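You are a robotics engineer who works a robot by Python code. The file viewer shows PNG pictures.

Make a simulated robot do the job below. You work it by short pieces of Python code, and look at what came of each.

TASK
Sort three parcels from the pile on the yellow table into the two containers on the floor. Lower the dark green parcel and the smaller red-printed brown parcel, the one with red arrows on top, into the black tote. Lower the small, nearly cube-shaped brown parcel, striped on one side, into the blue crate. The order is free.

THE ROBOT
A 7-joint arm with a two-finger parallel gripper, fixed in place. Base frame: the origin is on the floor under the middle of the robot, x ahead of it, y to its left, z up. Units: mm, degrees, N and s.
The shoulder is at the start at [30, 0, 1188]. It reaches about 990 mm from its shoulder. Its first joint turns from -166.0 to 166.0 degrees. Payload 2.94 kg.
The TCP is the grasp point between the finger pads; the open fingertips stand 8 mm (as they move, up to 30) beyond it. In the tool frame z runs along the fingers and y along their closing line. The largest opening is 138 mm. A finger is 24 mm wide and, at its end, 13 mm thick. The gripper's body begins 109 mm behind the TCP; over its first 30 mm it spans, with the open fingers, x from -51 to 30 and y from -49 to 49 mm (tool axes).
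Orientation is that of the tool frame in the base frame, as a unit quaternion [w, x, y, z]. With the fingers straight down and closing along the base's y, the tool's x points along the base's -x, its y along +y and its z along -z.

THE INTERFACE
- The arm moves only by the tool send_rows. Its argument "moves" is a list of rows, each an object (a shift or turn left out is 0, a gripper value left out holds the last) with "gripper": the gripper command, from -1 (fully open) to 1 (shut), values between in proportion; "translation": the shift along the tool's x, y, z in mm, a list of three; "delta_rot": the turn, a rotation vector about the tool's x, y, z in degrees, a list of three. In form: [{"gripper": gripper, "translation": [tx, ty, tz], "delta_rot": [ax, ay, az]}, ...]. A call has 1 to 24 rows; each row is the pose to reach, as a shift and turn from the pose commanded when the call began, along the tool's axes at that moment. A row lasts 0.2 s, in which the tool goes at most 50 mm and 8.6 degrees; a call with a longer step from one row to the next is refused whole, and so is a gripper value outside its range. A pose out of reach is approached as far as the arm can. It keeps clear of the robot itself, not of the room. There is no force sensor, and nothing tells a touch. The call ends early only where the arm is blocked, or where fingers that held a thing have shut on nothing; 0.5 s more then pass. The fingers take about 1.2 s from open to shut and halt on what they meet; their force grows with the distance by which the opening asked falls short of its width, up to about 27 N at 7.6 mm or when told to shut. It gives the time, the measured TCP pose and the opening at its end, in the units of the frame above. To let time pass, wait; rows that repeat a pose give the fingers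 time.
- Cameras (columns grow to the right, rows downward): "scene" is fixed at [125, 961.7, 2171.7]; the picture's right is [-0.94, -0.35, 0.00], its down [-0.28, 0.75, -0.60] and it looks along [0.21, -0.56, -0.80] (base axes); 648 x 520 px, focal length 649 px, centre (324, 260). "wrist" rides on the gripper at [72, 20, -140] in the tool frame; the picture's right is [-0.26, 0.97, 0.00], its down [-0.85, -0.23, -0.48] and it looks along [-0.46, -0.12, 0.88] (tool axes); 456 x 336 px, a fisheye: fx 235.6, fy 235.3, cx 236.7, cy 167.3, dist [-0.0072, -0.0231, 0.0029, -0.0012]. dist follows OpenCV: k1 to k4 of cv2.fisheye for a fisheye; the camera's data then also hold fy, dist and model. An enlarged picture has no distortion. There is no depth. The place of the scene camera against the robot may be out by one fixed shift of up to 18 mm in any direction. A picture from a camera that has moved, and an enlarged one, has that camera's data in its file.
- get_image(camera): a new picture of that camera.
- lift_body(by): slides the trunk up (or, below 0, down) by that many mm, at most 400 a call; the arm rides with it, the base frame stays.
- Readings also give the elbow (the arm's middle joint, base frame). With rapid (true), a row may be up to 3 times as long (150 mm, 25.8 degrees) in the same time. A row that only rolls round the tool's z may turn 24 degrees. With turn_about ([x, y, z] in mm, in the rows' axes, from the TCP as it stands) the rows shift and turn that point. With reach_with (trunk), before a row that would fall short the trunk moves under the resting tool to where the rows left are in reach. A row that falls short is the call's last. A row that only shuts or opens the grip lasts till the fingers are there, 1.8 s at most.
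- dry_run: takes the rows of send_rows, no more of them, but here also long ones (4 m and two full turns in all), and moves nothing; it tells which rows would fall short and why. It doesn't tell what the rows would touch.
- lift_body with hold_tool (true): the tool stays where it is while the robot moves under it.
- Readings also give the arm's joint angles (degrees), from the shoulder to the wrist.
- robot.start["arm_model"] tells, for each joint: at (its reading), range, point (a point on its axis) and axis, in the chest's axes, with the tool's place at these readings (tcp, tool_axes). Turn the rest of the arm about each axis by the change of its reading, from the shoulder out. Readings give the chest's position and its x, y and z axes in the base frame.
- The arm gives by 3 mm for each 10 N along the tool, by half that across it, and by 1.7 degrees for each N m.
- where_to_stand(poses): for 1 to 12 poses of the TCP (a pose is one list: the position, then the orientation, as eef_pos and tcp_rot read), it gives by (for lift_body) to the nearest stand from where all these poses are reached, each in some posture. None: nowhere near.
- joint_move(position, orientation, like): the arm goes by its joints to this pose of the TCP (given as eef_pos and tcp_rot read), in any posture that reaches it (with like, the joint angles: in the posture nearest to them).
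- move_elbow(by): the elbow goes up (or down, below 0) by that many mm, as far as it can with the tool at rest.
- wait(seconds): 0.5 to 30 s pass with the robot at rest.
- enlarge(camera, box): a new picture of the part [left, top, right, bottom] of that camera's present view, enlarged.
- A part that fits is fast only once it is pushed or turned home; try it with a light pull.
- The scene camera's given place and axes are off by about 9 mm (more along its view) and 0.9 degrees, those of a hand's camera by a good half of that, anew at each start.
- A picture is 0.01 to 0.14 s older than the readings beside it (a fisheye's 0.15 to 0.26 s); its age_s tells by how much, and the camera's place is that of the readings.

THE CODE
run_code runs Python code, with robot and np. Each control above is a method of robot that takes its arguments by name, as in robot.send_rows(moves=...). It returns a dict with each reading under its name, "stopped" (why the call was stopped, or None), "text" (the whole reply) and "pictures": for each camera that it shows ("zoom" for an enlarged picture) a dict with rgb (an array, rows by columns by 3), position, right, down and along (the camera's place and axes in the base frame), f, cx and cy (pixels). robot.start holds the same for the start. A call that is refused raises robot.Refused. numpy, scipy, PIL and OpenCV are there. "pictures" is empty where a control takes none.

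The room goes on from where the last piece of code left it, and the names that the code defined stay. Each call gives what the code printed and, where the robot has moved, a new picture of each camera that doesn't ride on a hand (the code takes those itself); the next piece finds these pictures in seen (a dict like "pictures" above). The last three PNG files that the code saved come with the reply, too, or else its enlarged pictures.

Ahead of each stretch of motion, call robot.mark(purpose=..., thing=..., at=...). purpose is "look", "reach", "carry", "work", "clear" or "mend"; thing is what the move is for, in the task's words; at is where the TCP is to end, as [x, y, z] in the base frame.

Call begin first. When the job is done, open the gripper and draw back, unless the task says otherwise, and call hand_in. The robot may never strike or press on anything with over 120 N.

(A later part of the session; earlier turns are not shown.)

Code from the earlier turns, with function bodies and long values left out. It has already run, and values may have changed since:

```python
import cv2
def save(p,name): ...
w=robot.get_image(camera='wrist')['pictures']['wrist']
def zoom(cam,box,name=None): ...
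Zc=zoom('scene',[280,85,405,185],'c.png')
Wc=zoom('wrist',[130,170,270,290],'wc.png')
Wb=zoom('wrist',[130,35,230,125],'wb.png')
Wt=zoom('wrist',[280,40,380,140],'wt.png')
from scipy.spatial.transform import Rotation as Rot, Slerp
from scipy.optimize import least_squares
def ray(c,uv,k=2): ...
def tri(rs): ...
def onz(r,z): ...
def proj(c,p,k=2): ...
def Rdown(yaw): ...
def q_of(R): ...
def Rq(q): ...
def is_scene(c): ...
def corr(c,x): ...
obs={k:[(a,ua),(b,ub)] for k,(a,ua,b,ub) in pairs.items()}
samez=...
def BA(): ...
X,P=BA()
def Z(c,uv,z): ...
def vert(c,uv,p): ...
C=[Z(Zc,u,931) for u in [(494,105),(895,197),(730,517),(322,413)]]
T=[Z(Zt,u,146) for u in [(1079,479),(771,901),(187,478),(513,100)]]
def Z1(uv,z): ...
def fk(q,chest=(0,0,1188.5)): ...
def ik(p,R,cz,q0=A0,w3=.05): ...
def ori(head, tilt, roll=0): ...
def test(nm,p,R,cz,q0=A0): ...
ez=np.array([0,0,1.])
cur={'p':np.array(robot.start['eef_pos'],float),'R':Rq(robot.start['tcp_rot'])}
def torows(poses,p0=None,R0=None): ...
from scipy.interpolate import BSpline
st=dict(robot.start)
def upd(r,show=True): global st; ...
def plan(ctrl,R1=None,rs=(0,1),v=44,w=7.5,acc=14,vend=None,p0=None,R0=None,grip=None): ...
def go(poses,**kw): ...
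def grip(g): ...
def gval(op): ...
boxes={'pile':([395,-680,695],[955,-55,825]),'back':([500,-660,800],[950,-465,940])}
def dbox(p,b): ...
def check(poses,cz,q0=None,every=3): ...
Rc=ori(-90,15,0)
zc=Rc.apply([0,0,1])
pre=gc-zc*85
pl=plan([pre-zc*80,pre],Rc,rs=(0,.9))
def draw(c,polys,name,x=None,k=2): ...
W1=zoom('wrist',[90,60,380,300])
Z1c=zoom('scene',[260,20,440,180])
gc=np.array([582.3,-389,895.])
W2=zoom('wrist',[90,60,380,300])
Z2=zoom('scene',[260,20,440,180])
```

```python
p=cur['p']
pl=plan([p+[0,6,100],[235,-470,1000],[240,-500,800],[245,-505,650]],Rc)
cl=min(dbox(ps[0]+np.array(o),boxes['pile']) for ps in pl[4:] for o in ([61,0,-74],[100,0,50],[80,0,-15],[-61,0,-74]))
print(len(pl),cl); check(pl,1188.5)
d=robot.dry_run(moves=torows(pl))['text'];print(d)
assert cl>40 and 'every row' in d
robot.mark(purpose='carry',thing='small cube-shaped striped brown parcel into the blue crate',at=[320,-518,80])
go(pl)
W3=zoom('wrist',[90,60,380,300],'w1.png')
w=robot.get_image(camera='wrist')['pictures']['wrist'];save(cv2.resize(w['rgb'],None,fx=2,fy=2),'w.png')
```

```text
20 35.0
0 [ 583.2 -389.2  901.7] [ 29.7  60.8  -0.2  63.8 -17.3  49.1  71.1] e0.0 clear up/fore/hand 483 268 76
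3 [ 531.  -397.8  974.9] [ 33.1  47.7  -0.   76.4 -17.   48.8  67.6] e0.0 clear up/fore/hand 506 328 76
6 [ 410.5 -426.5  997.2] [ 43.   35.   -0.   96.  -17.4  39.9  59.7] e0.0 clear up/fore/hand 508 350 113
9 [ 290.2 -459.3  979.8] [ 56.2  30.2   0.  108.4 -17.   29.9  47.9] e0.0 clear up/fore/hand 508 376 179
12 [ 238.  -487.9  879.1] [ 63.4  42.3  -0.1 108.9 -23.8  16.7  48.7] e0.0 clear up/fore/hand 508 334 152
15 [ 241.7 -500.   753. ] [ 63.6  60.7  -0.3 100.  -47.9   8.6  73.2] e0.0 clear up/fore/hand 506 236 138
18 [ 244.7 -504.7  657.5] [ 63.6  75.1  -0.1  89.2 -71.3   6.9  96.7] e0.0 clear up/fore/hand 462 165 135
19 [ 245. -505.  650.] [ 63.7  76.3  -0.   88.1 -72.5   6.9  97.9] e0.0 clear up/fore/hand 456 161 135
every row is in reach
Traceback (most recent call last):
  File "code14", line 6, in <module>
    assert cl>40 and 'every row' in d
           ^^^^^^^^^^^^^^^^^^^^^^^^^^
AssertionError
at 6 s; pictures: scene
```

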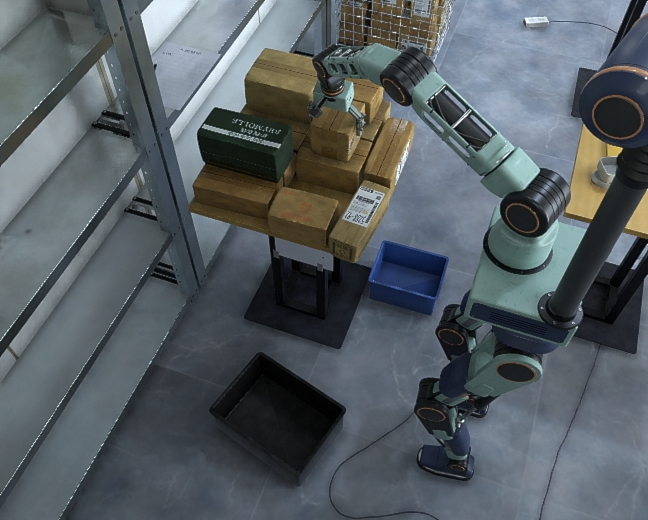

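```python
pl=plan([p+[0,6,100],[430,-410,995],[228,-520,985],[230,-540,800],[232,-540,650]],Rc)
cl=min(dbox(ps[0]+np.array(o),boxes['pile']) for ps in pl[4:] for o in ([61,0,-74],[100,0,50],[80,0,-15],[-61,0,-74]))
print(len(pl),cl); check(pl,1188.5)
d=robot.dry_run(moves=torows(pl))['text'];print(d)
assert cl>40 and 'every row' in d
robot.mark(purpose='carry',thing='small cube-shaped striped brown parcel into the blue crate',at=[320,-518,80])
go(pl)
W3=zoom('wrist',[90,60,380,300],'w1.png')
w=robot.get_image(camera='wrist')['pictures']['wrist'];save(cv2.resize(w['rgb'],None,fx=2,fy=2),'w.png')
```

```text
21 48.0
0 [ 583.3 -389.2  901.8] [ 29.7  60.8  -0.2  63.8 -17.3  49.2  71.1] e0.0 clear up/fore/hand 483 268 76
3 [ 547.  -390.4  984.9] [ 31.7  48.4   0.   73.2 -16.6  51.5  68.2] e0.0 clear up/fore/hand 505 340 87
6 [ 426.3 -419.5  993.7] [ 41.3  36.2  -0.   94.5 -17.7  40.6  61.5] e0.0 clear up/fore/hand 508 345 102
9 [ 312.7 -473.9  988.5] [ 54.9  32.3   0.  102.8 -15.8  33.5  47.6] e0.0 clear up/fore/hand 508 368 177
12 [ 231.4 -525.6  920.3] [ 66.1  40.3  -0.  102.6 -15.   24.1  37. ] e0.0 clear up/fore/hand 508 362 177
15 [ 230.1 -537.1  794.9] [ 66.7  57.1  -0.1  96.4 -24.9  13.9  46.9] e0.0 clear up/fore/hand 508 277 150
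18 [ 231.6 -539.9  678. ] [ 66.7  73.8  -0.1  85.5 -40.2   9.   62.4] e0.0 clear up/fore/hand 477 188 148
20 [ 232. -540.  650.] [ 66.7  78.   -0.   82.  -43.6   8.5  65.8] e0.0 clear up/fore/hand 455 172 148
every row is in reach
time_s: 10.9
eef_pos: [232.2, -538.4, 645.9]
tcp_rot: [0.094, 0.701, 0.701, -0.092]
opening: 119.9
joint angles: [60.3, 78.7, -8.8, 82.0, 14.3, 6.2, 15.0]
elbow: [201.5, -314.4, 1224.6]
joints allow a turn about the tool's z of: [200.0, -260.0]
trunk travel left (down, up): [-408.0, 46.0]
chest position: [1.2, -0.2, 1188.8]
chest axes: [[1.0, 0.0, -0.0001], [0.0, 1.0, 0.0003], [0.0001, -0.0003, 1.0]]
{'position': array([ 251.4, -431.9,  765.8]), 'right': array([ 1. , -0.3,  0.1]), 'down': array([-0.2, -0.7,  0.7]), 'along': array([-0.1, -0.7, -0.7]), 'f': 272.4, 'cx': 231.6, 'cy': 202.6, 'age_s': 0.178} (456, 456, 3)
at 11 s; pictures: scene, w1.png, w.png
```

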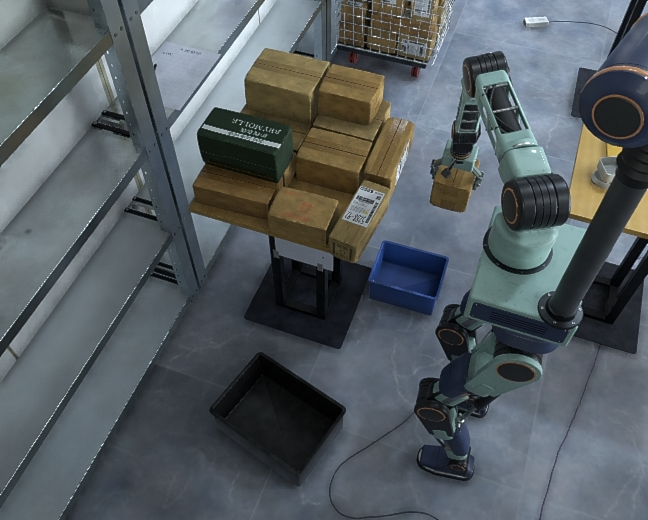

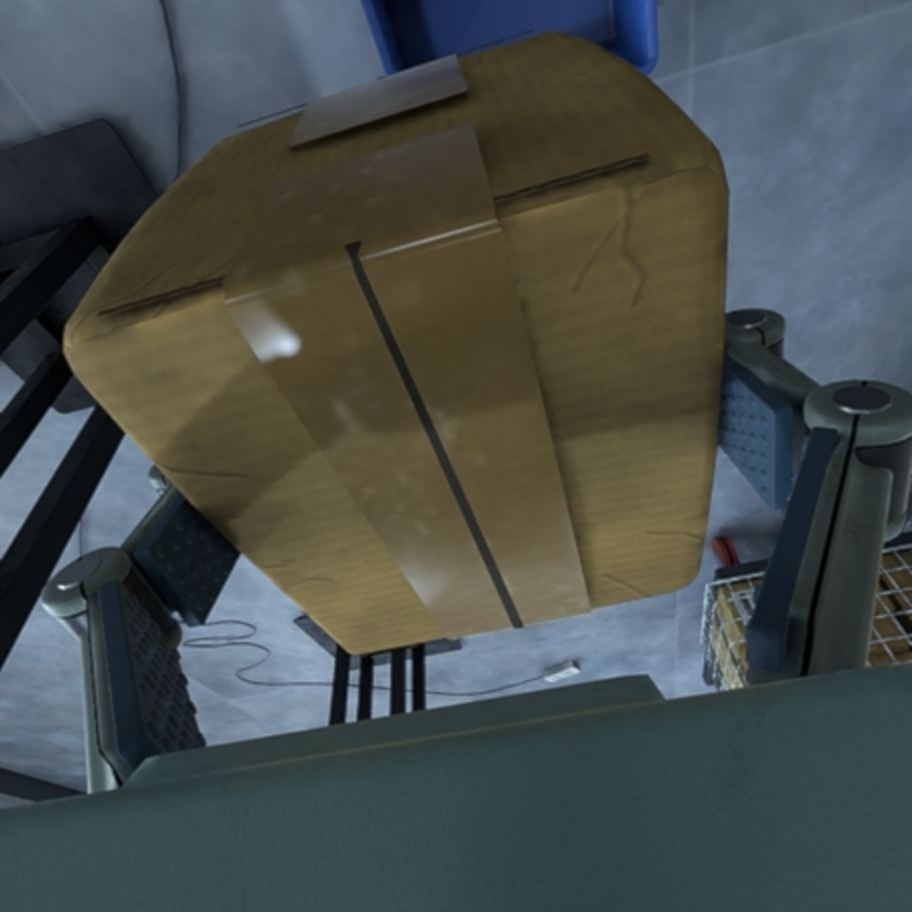

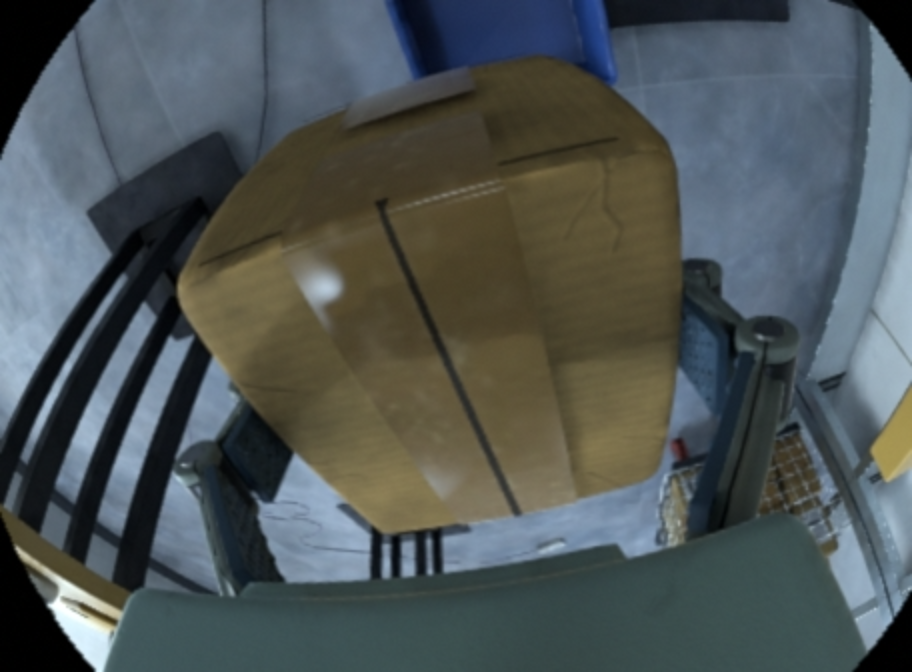

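```python
B=[P[k] for k in('b+-','b--','b-+','b++')]
W3b=zoom('wrist',[170,0,330,90]); draw(W3b,[B],'w0.png')
upd(robot.lift_body(by=-400))
W4=zoom('wrist',[80,0,420,240]); draw(W4,[B],'w1.png')
Z4=zoom('scene',[280,180,560,480]); draw(Z4,[B,T],'z1.png')
```

```text
{'position': array([ 251.4, -431.9,  765.8]), 'right': array([ 1. , -0.3,  0.1]), 'down': array([-0.2, -0.7,  0.7]), 'along': array([-0.1, -0.7, -0.7]), 'f': 512.2, 'cx': 185.3, 'cy': 558.0, 'age_s': 0.178} (456, 456, 3)
time_s: 16.6
eef_pos: [233.1, -540.1, 248.7]
tcp_rot: [0.093, 0.701, 0.701, -0.091]
opening: 119.9
joint angles: [60.8, 78.5, -8.0, 82.2, 7.8, 6.1, 20.8]
elbow: [204.3, -315.8, 828.7]
trunk travel left (down, up): [-8.0, 446.0]
chest position: [0.3, 0.0, 787.5]
chest axes: [[1.0, 0.0, -0.0002], [0.0, 1.0, 0.0004], [0.0002, -0.0004, 1.0]]
{'position': array([ 251.7, -432.3,  364.8]), 'right': array([ 1. , -0.3,  0.1]), 'down': array([-0.2, -0.7,  0.7]), 'along': array([-0.1, -0.7, -0.7]), 'f': 181.6, 'cx': 194.0, 'cy': 309.2, 'age_s': 0.182} (456, 456, 3)
{'position': array([ 125. ,  961.7, 2171.7]), 'right': array([-0.9, -0.3,  0. ]), 'down': array([-0.3,  0.8, -0.6]), 'along': array([ 0.2, -0.6, -0.8]), 'f': 1124.3, 'cx': 157.6, 'cy': 138.7, 'age_s': 0.105} (520, 648, 3)
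at 17 s; pictures: scene, w0.png, w1.png, z1.png
```

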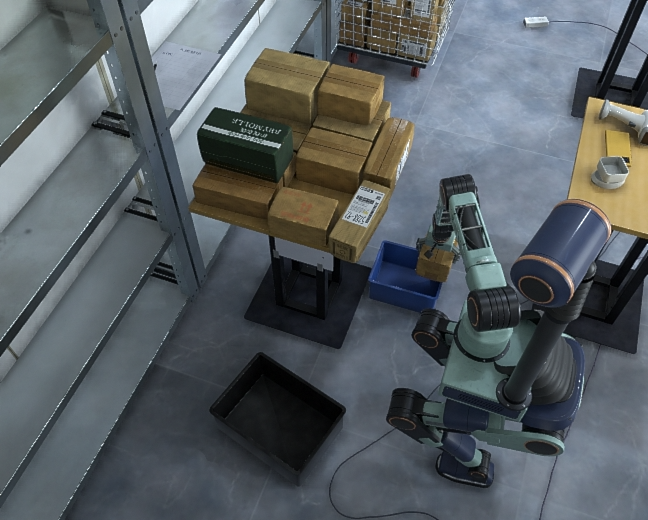

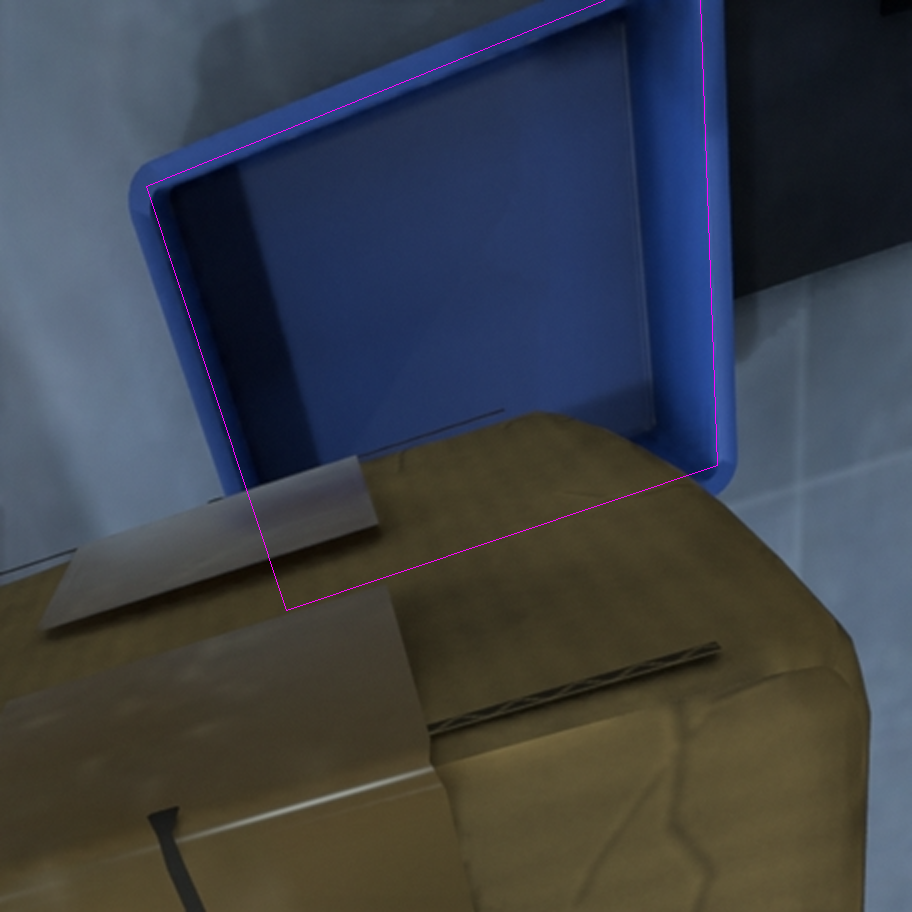

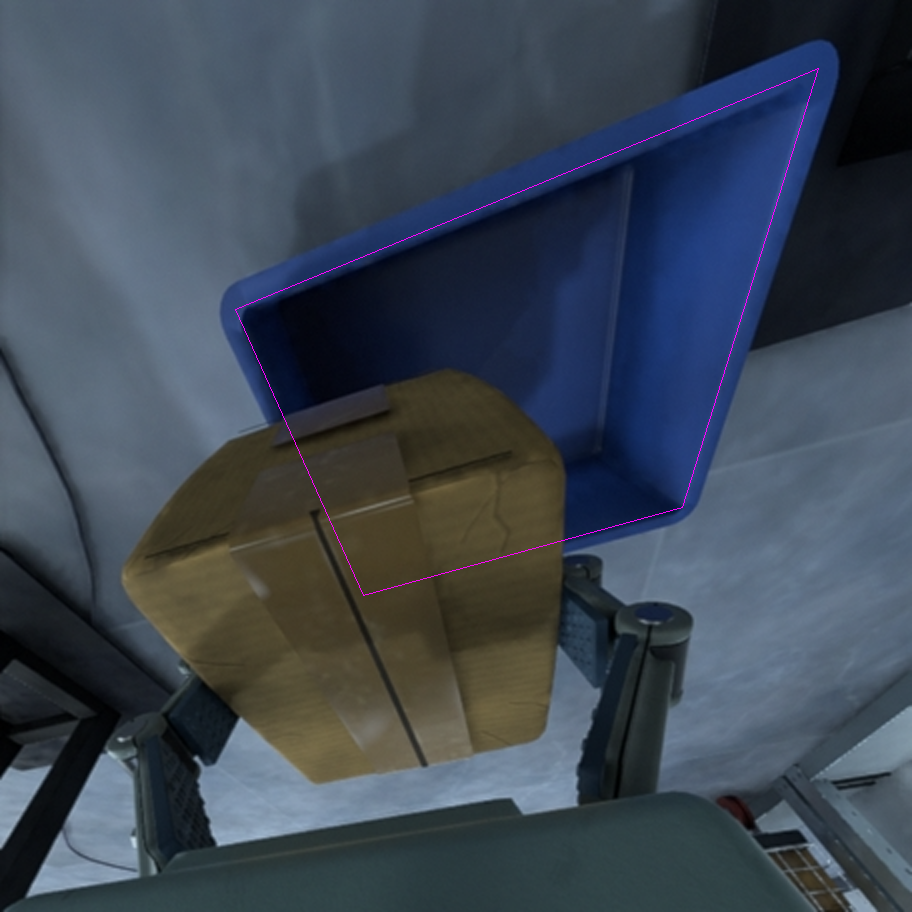

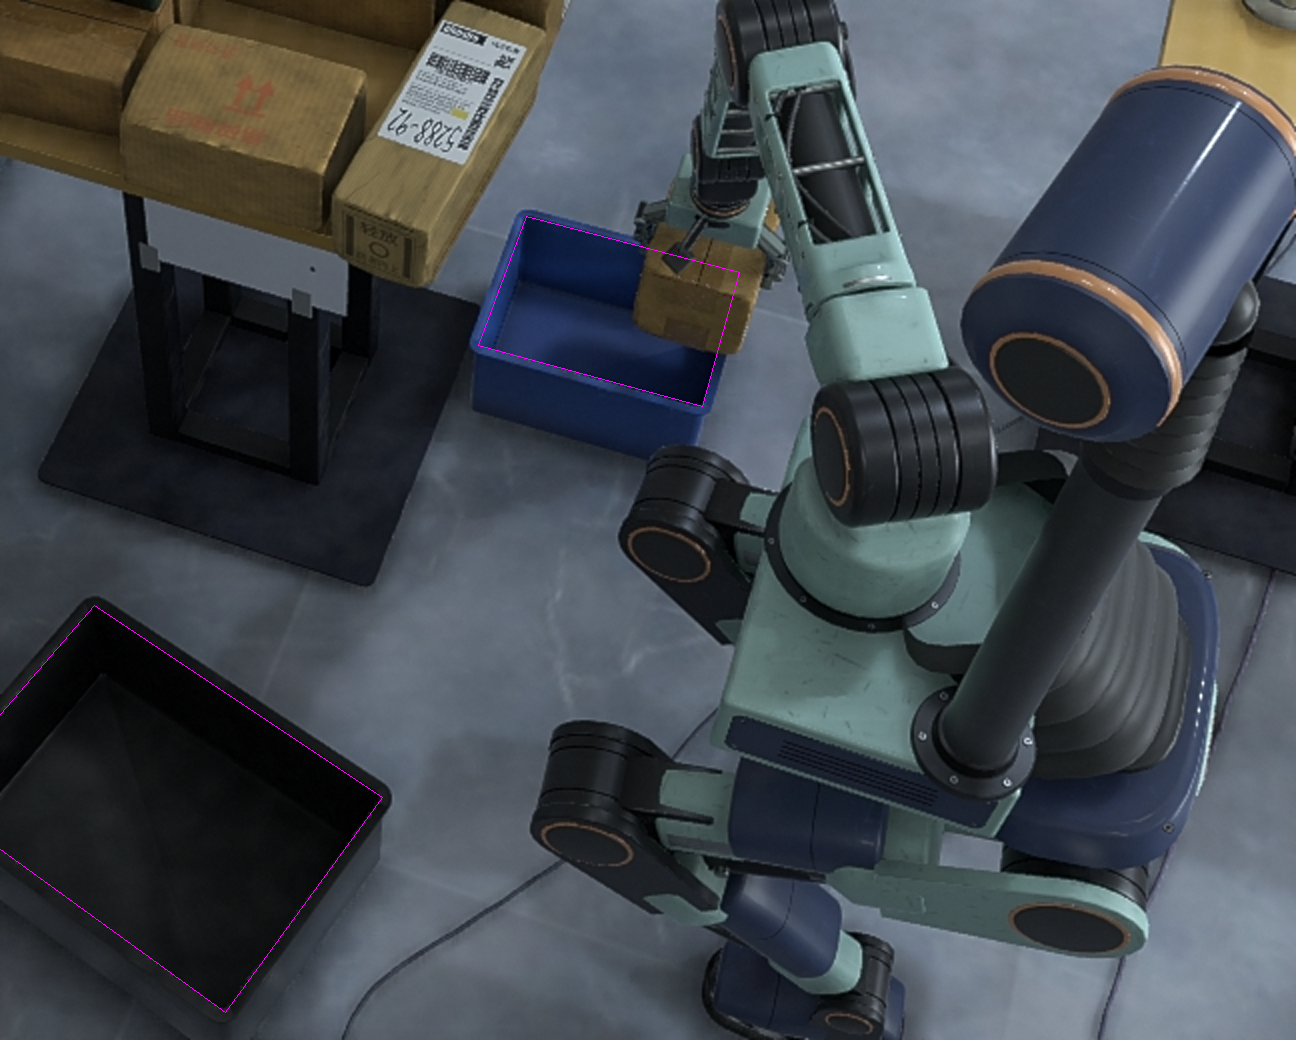

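```python
obs['b-+']+=[(W3b,(156,191)),(W4,(243,314))];obs['b+-']+=[(W3b,(713,470)),(W4,(680,508))];obs['b++']+=[(W4,(810,80))];obs['bf']+=[(W3b,(653,432)),(W4,(601,456))]
obs['sup']=[(Zc,(896,748)),(Wc,(478,113))]
obs['sup2']=[(Zc,(245,584)),(W1,(637,124))]
samez.append((['sup','sup2'],1.5)); fixz={'bf':(5,5)}
X,P=BA()
B=[P[k] for k in('b+-','b--','b-+','b++')];print(np.mean(B,0))
```

```text
cost 15.289130429906331 x [-4.53, 2.27, 2.12, -0.13, 0.18, 0.28, 2.3, -0.07, -0.56, -0.25, 0.02, 0.05]
c_t+ [ 582.  -320.9  931.2] [0.7 0.8 1.2] [[-0.0, -2.0], [1.0, -2.0], [-0.0, -0.0]]
c_t- [ 581.9 -460.1  932.6] [0.9 1.2 1.3] [[-0.0, -0.0], [-0.0, -0.0], [-0.0, -1.0]]
c-+ [ 524.2 -320.9  933.8] [2.1 2.5 3.1] [[-0.0, -0.0], [0.0, -0.0]]
c-- [ 522.9 -458.1  932.2] [2.6 4.1 4.2] [[0.0, 0.0], [-0.0, 0.0]]
c+- [ 639.5 -459.4  929.3] [2.8 3.7 3.6] [[-0.0, -2.0], [1.0, -1.0]]
c++ [ 640.  -325.   928.4] [2.4 2.7 3.2] [[1.0, 5.0], [-3.0, 6.0]]
ra1 [ 597.9 -158.6  800.1] [1.1 1.3 1.4] [[-0.0, 0.0], [-0.0, 0.0]]
ra2 [ 579.4 -159.2  799.3] [1.  1.3 1.4] [[0.0, 0.0], [0.0, 1.0]]
rb1 [ 605.5 -119.5  798.6] [1.1 1.3 1.4] [[0.0, -1.0], [1.0, -0.0]]
rb2 [ 570.3 -120.3  800.6] [1.1 1.3 1.4] [[-1.0, -0.0], [-1.0, -1.0]]
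l1 [ 468.7 -267.7  801.5] [0.8 1.1 1.5] [[0.0, 0.0], [-0.0, 0.0]]
l2 [ 479.4 -132.7  801.1] [0.9 1.1 1.4] [[-0.0, -1.0], [0.0, -1.0]]
l3 [ 405.3 -127.   801.5] [0.9 0.9 1.3] [[0.0, 0.0], [-0.0, 0.0]]
g1 [ 697.5 -238.9  912.7] [1.2 1.4 1.4] [[0.0, 1.0], [-1.0, 2.0]]
g2 [ 698.  -223.   911.9] [1.2 1.4 1.4] [[0.0, 0.0], [-0.0, 0.0]]
b+- [ 449.9 -615.2  127.6] [1.4 1.8 2.3] [[-0.0, 1.0], [-1.0, -2.0], [4.0, -0.0], [-1.0, 2.0]]
b-- [ 201.  -622.2  127.8] [1.4 1.8 2.4] [[2.0, 2.0], [-1.0, 4.0]]
b-+ [ 196.8 -431.4  127.5] [1.  1.  2.2] [[-3.0, -0.0], [0.0, 1.0], [-4.0, 1.0], [-2.0, 1.0]]
b++ [ 447.4 -424.4  127.4] [1.5 1.4 2. ] [[0.0, -1.0], [3.0, -2.0], [1.0, 1.0]]
bf [ 450.6 -617.3    1.3] [1.7 2.5 3.9] [[1.0, -2.0], [-3.0, -0.0], [3.0, -4.0], [-4.0, -3.0]]
t-- [372.9 119.4 143.4] [2.2 1.9 3.5] [[1.0, -1.0], [1.0, 1.0]]
t-+ [438.3 360.4 143.7] [2.6 2.2 3.4] [[-0.0, 1.0], [-1.0, 0.0]]
sup [ 485.3 -366.5  818.4] [0.9 1.2 1.7] [[0.0, 1.0], [-1.0, 1.0]]
sup2 [ 682.8 -366.8  817.5] [1.1 1.6 2. ] [[0.0, -0.0], [-0.0, -1.0]]
[ 323.8 -523.3  127.6]
at 17 s; pictures: none, as the robot has not moved
```

```python
Rc2=ori(-88.5,15,0); pc=np.array([322,-522,80.])
pl=plan([[322,-522,252],[322,-522,190],pc],Rc2,rs=(0,.4),v=35,vend=5)
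for ps in pl: print(ps[0])
d=robot.dry_run(moves=torows(pl))['text'];print(d); assert 'every row' in d
robot.mark(purpose='carry',thing='small cube-shaped striped brown parcel into the blue crate',at=pc.tolist())
go(pl)
W5=zoom('wrist',[90,60,380,300],'w1.png')
W5b=zoom('wrist',[80,0,420,240],'w2.png')
Z5=zoom('scene',[345,210,485,325],'z1.png')
```

```text
[ 240.1 -538.7  248.9]
[ 260.  -534.6  248.9]
[ 291.  -528.3  245.7]
[ 319.5 -522.5  230.4]
[ 322.  -522.   197.1]
[ 322.  -522.   166.4]
[ 322.  -522.   140.4]
[ 322. -522.  119.]
[ 322.  -522.   102.3]
[ 322.  -522.    90.2]
[ 322.  -522.    82.8]
[ 322. -522.   80.]
every row is in reach
time_s: 19.3
eef_pos: [320.5, -519.4, 77.9]
tcp_rot: [0.094, 0.69, 0.712, -0.091]
opening: 119.9
joint angles: [50.9, 113.1, -16.3, 36.0, 13.3, 19.7, 33.2]
elbow: [222.4, -252.2, 617.7]
joints allow a turn about the tool's z of: [160.0, -240.0]
trunk travel left (down, up): [-8.0, 446.0]
chest position: [0.3, 0.1, 787.5]
chest axes: [[1.0, 0.0, -0.0002], [0.0, 1.0, 0.0003], [0.0002, -0.0003, 1.0]]
{'position': array([ 337.9, -412.4,  194.7]), 'right': array([ 1. , -0.2,  0.1]), 'down': array([-0.2, -0.7,  0.7]), 'along': array([-0.1, -0.7, -0.7]), 'f': 272.4, 'cx': 231.6, 'cy': 202.6, 'age_s': 0.177} (456, 456, 3)
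{'position': array([ 337.9, -412.4,  194.7]), 'right': array([ 1. , -0.2,  0.1]), 'down': array([-0.2, -0.7,  0.7]), 'along': array([-0.1, -0.7, -0.7]), 'f': 181.6, 'cx': 194.0, 'cy': 309.2, 'age_s': 0.177} (456, 456, 3)
{'position': array([ 125. ,  961.7, 2171.7]), 'right': array([-0.9, -0.3,  0. ]), 'down': array([-0.3,  0.8, -0.6]), 'along': array([ 0.2, -0.6, -0.8]), 'f': 2932.9, 'cx': -87.5, 'cy': 226.1, 'age_s': 0.067} (520, 648, 3)
at 19 s; pictures: scene, w1.png, w2.png, z1.png
```

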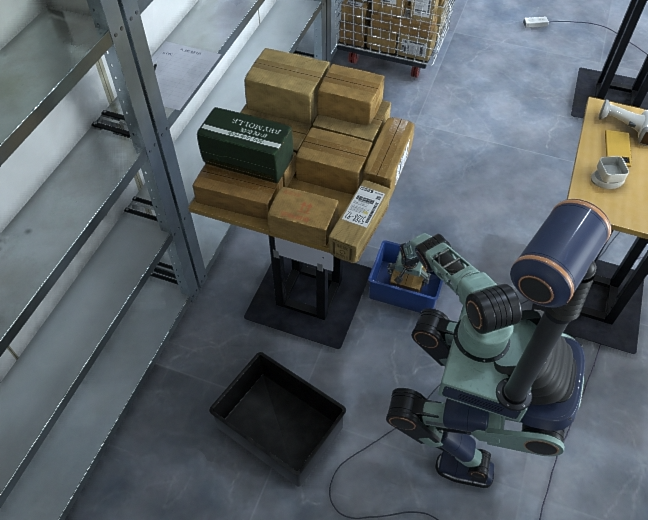

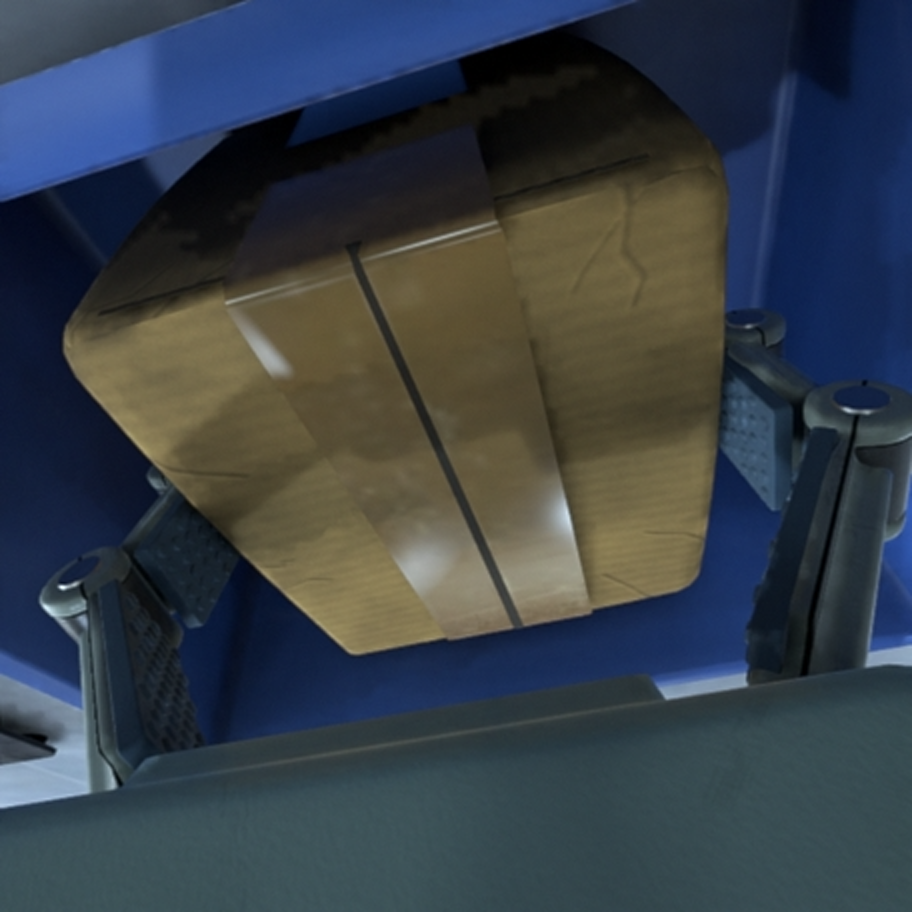

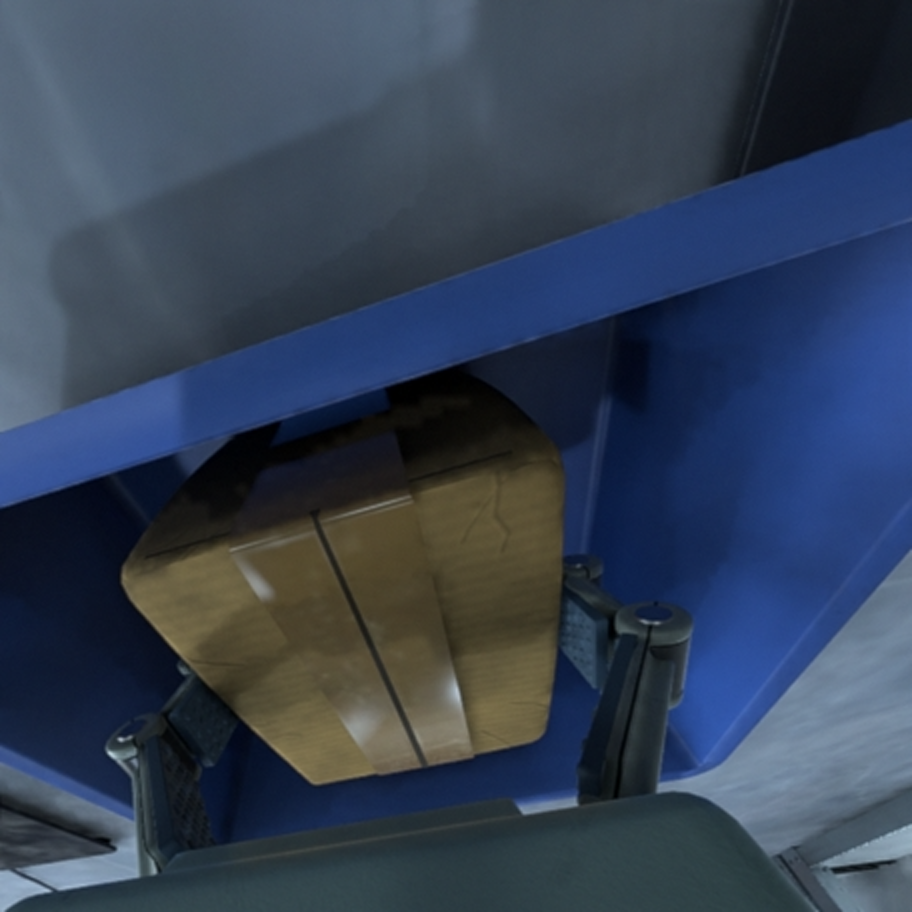

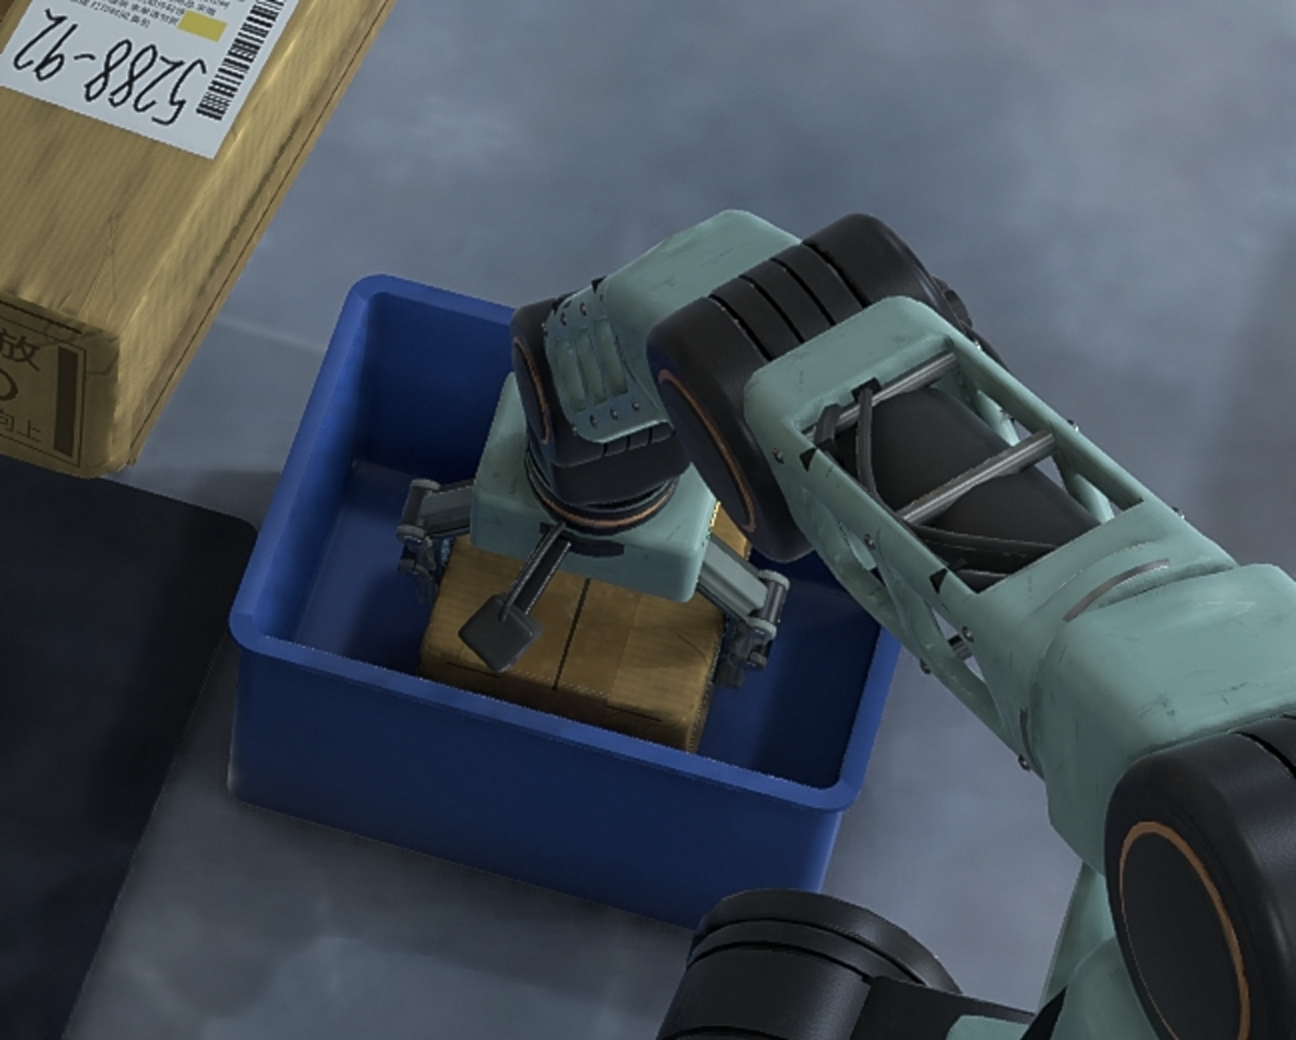

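```python
p=cur['p'].copy()
pl=[(p,cur['R'],-1)]+plan([p+[0,10,130],[228,-535,340],[222,-540,480],[222,-540,680]],Rc2,grip=-1)
print(len(pl));check(pl,787.5)
d=robot.dry_run(moves=torows(pl))['text'];print(d); assert 'every row' in d
robot.mark(purpose='clear',thing='small cube-shaped striped brown parcel in the blue crate',at=[222,-540,680])
go(pl)
def zoomg(cam,box,name,gam=.5):
    z=robot.enlarge(camera=cam,box=box)['pictures']['zoom']
    z['rgb']=(255*(z['rgb']/255.)**gam).astype(np.uint8)
    save(cv2.resize(z['rgb'],None,fx=2,fy=2,interpolation=cv2.INTER_CUBIC),name); return z
Z6=zoom('scene',[345,210,485,325],'z1.png')
Zt1=zoomg('scene',[245,365,370,465],'t1.png')
Zt2=zoomg('scene',[215,395,340,495],'t2.png')
```

```text
19
0 [ 320.5 -519.4   77.9] [ 57.1 112.   -0.4  36.4 -22.   20.   51.2] e0.0 clear up/fore/hand 191 191 360
3 [ 317.7 -515.9  137.7] [ 57.3  97.9  -0.1  57.4 -33.3  13.9  62.6] e0.0 clear up/fore/hand 160 150 302
6 [ 284.5 -519.5  257.4] [ 60.7  77.   -0.   82.1 -42.9  10.1  69.3] e0.0 clear up/fore/hand 175 136 200
9 [ 230.6 -535.1  368.9] [ 67.   60.3   0.2  95.3 -28.5  11.7  48.7] e0.0 clear up/fore/hand 248 162 164
12 [ 223.  -539.2  494. ] [ 67.9  44.2   0.  100.4 -14.2  22.   33.1] e0.0 clear up/fore/hand 305 159 159
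15 [ 222.1 -539.9  619.3] [68.  31.   0.  98.5 -8.7 36.7 26.9] e0.0 clear up/fore/hand 327 170 158
18 [ 222. -540.  680.] [68.  26.2  0.  95.1 -7.4 44.9 25.2] e0.0 clear up/fore/hand 333 199 158
every row is in reach
time_s: 23.7
eef_pos: [224.6, -541.2, 682.9]
tcp_rot: [0.093, 0.694, 0.709, -0.089]
opening: 138.2
joint angles: [54.5, 27.5, -18.0, 94.3, 5.0, 45.3, 16.1]
elbow: [134.9, -165.4, 1091.9]
joints allow a turn about the tool's z of: [190.0, -230.0]
trunk travel left (down, up): [-8.0, 446.0]
chest position: [0.2, 0.2, 787.7]
chest axes: [[1.0, 0.0, 0.0], [0.0, 1.0, 0.0], [0.0, 0.0, 1.0]]
{'position': array([ 125. ,  961.7, 2171.7]), 'right': array([-0.9, -0.3,  0. ]), 'down': array([-0.3,  0.8, -0.6]), 'along': array([ 0.2, -0.6, -0.8]), 'f': 2932.9, 'cx': -87.5, 'cy': 226.1, 'age_s': 0.126} (520, 648, 3)
at 24 s; pictures: scene, z1.png, t1.png, t2.png
```

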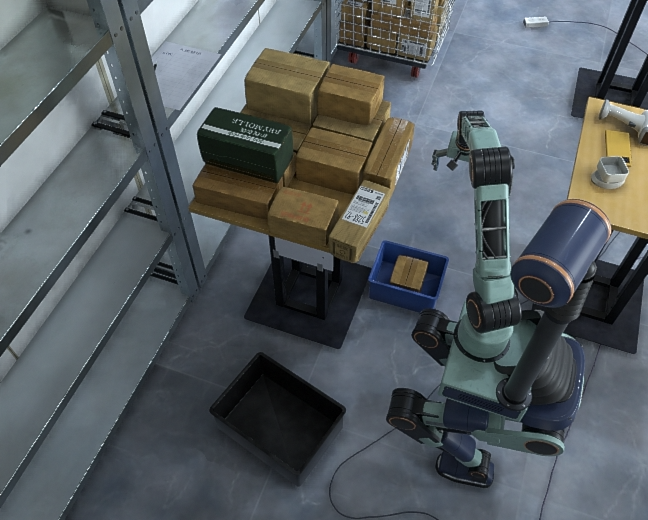

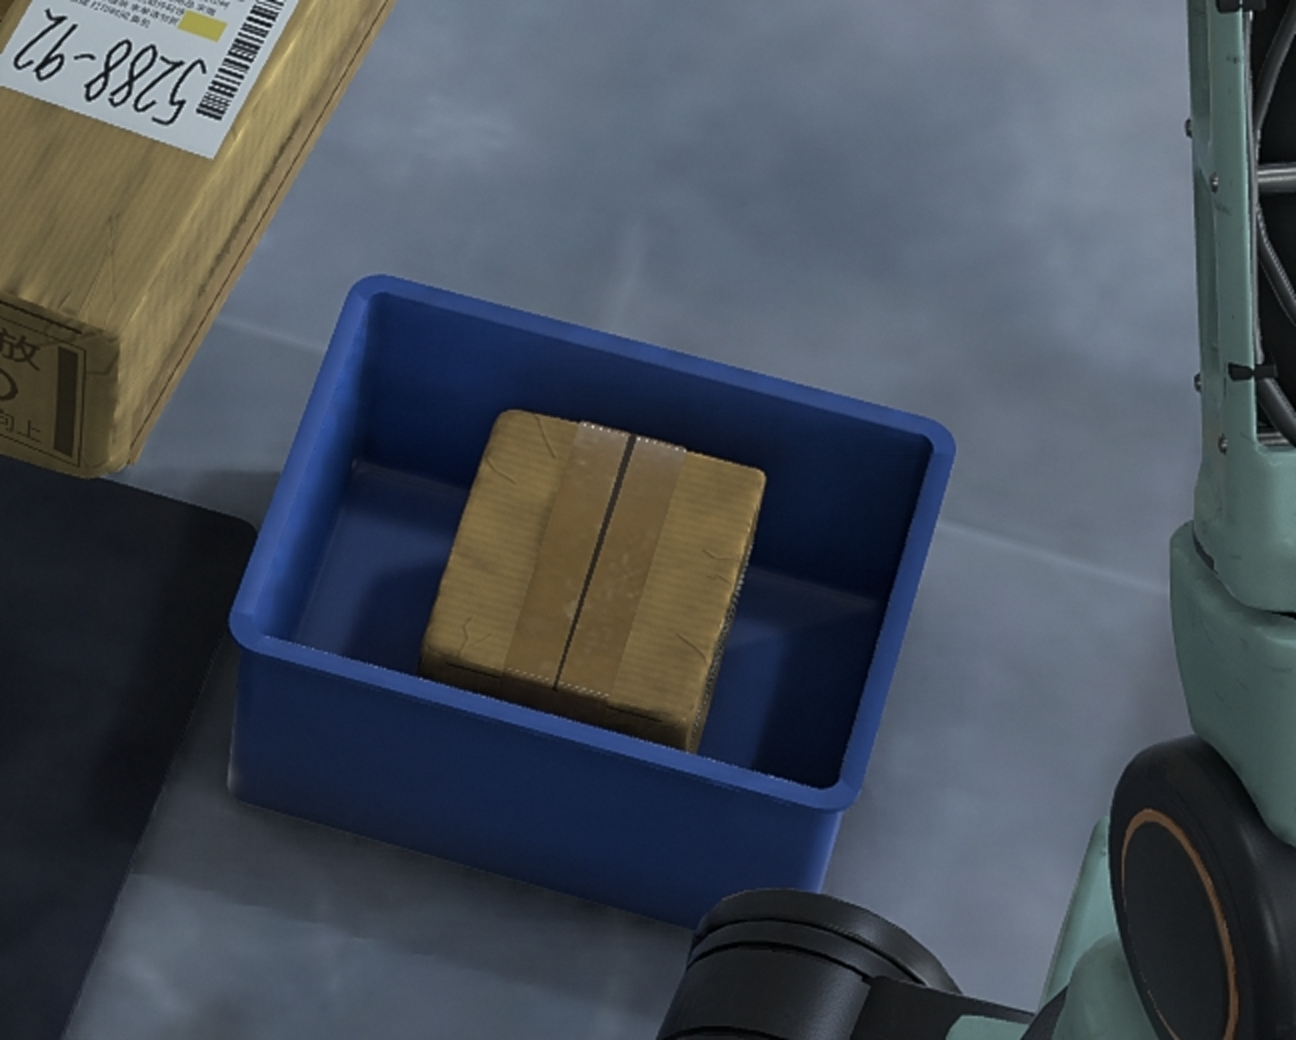

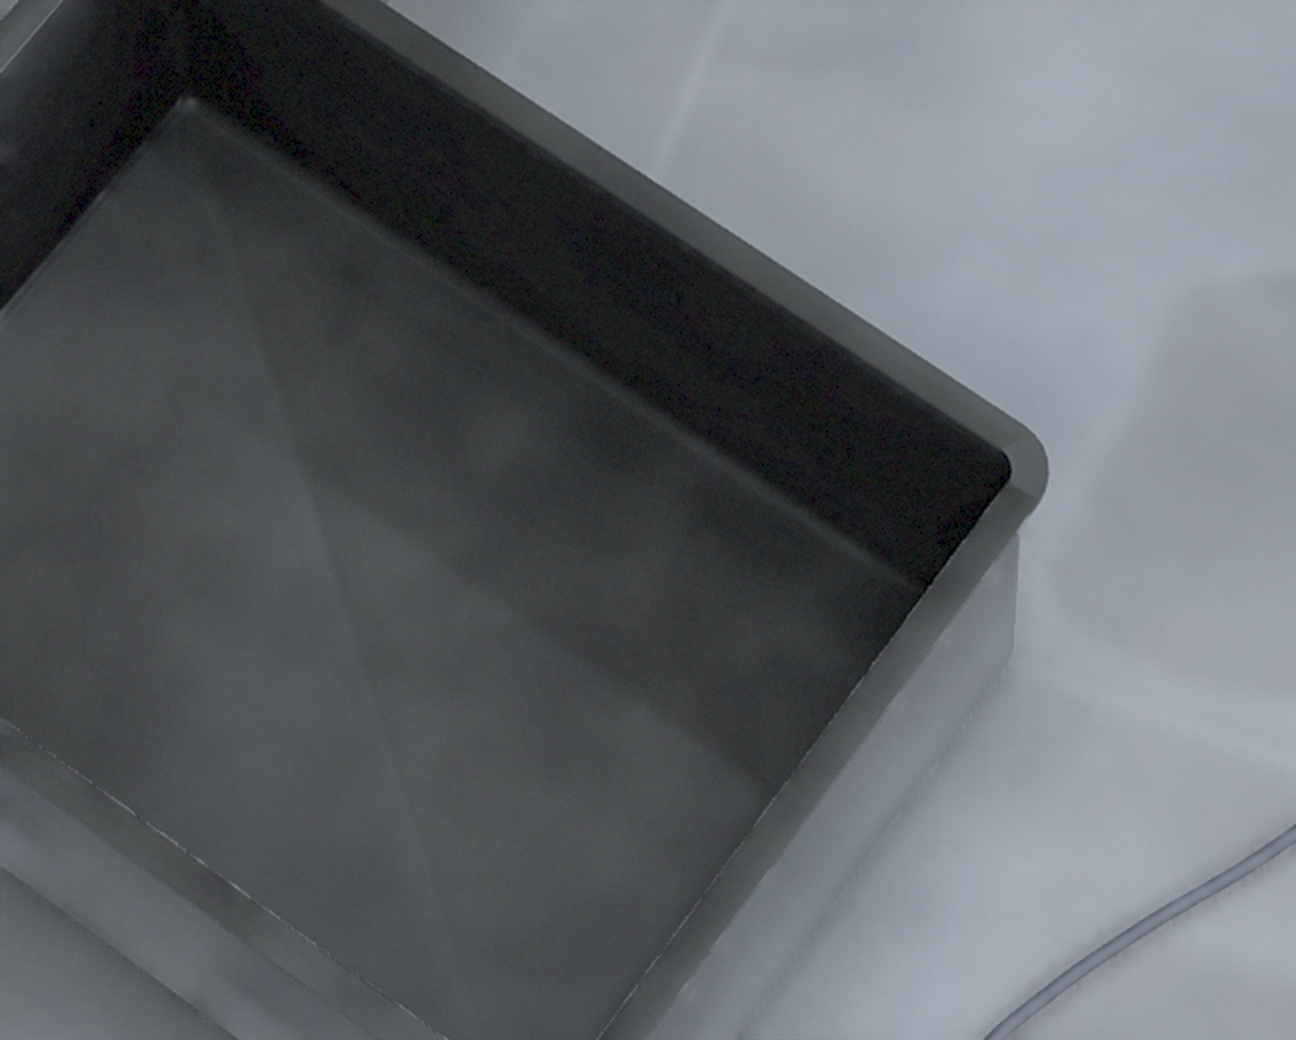

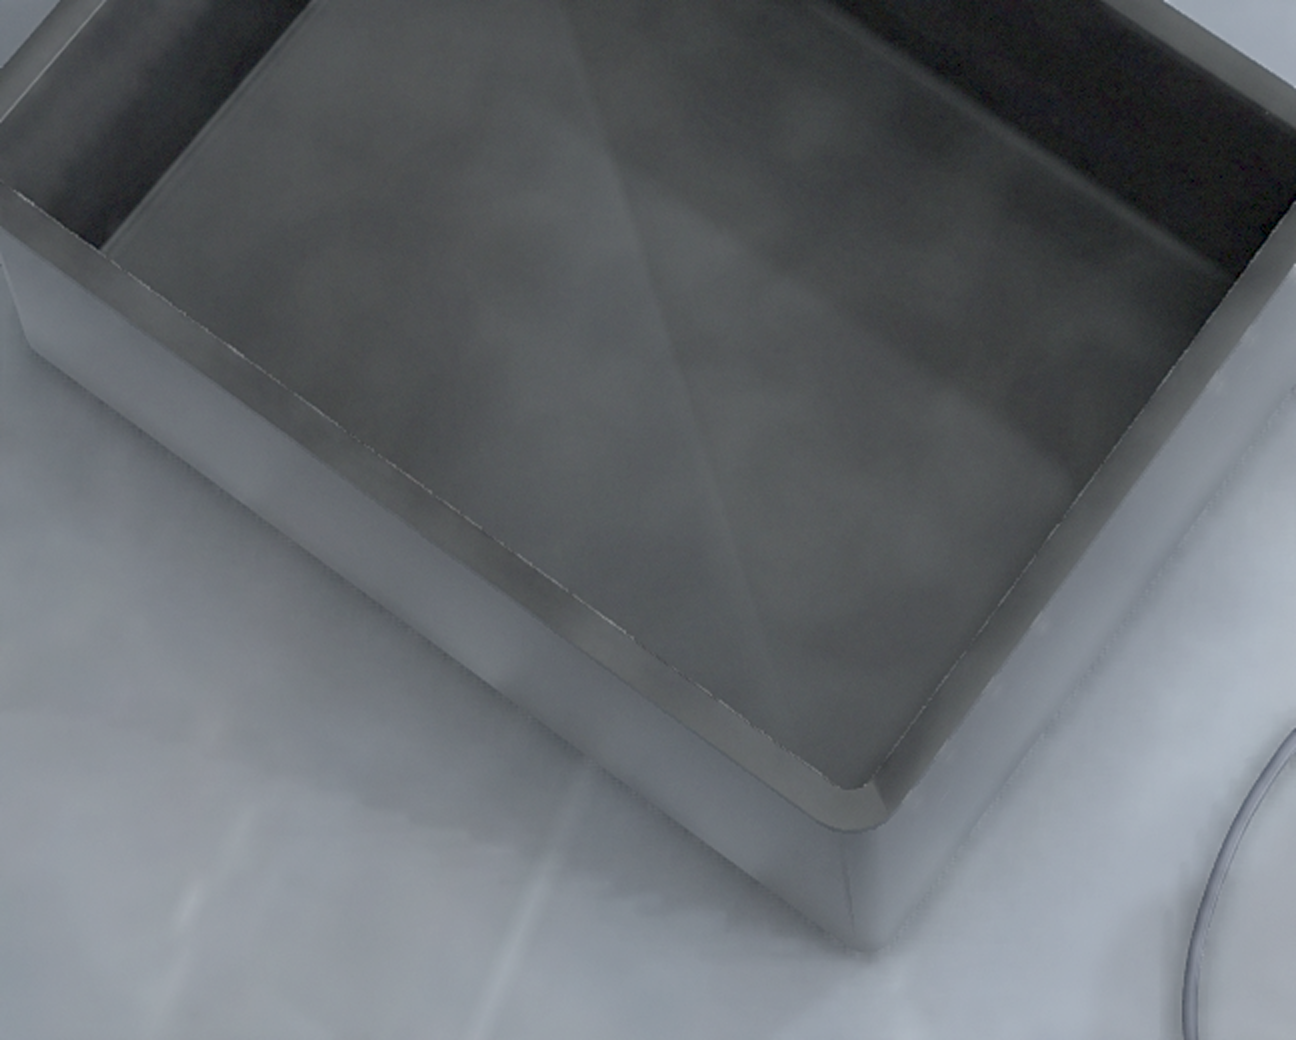

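```python
edges=[(Zt1,'v-',1,[(330,3),(995,440)]),(Zt1,'v+',1,[(2,717),(447,1038)]),(Zt1,'u-',1,[(1003,490),(598,1038)]),(Zt1,'u+',1,[(3,68),(60,3)]),
(Zt2,'v+',1,[(18,193),(835,783)]),(Zt2,'u-',1,[(875,778),(1294,203)]),(Zt2,'u+',1,[(3,117),(103,2)]),
(Zt1,'v-',0,[(198,100),(925,583)]),(Zt1,'u+',0,[(180,100),(3,310)]),
(Wt,'u-',1,[(270,304),(630,304)]),(Wt,'v+',1,[(640,315),(513,790)]),(Wt,'v-',1,[(256,320),(212,615)])]
def fit_tote(edges,sig=lambda c,top:(1 if top else 3)*(1 if is_scene(c) else 2)):
    def res(v,raw=False):
        cx,cy,a,L,W,h=v;u=np.array([np.cos(np.radians(a)),np.sin(np.radians(a)),0]);w=np.array([-u[1],u[0],0]);r=[]
        for c,e,top,pts in edges:
            for uv in pts:
                p=Z(c,uv,h if top else 3)-[cx,cy,0];s=1 if e[1]=='+' else -1
                d=(s*p@u-L/2) if e[0]=='u' else (s*p@w-W/2)
                r.append(d if raw else d/sig(c,top))
        return np.array(r)
    o=least_squares(res,[573,196,-15,353,251,145]);print(o.x.round(2).tolist(),res(o.x,True));return o.x
tf=fit_tote(edges)
Zg1=zoomg('scene',[190,100,250,175],'g1.png')
Zg2=zoomg('scene',[250,115,310,190],'g2.png')
Zg3=zoomg('scene',[185,95,310,195],'g3.png')
```

```text
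[575.29, 193.23, -15.22, 354.1, 254.38, 145.66] [ 0.3  0.7  0.1  0.2  0.3 -0.3  0.1 -0.1  0.1  0.3  0.6 -0.3  0.3  0.1 -3.7 -2.2 -1.8 -1.8 -0.5 -0.7 -1.2 -1.8 -0.2 -1.2]
at 24 s; pictures: g1.png, g2.png, g3.png
```

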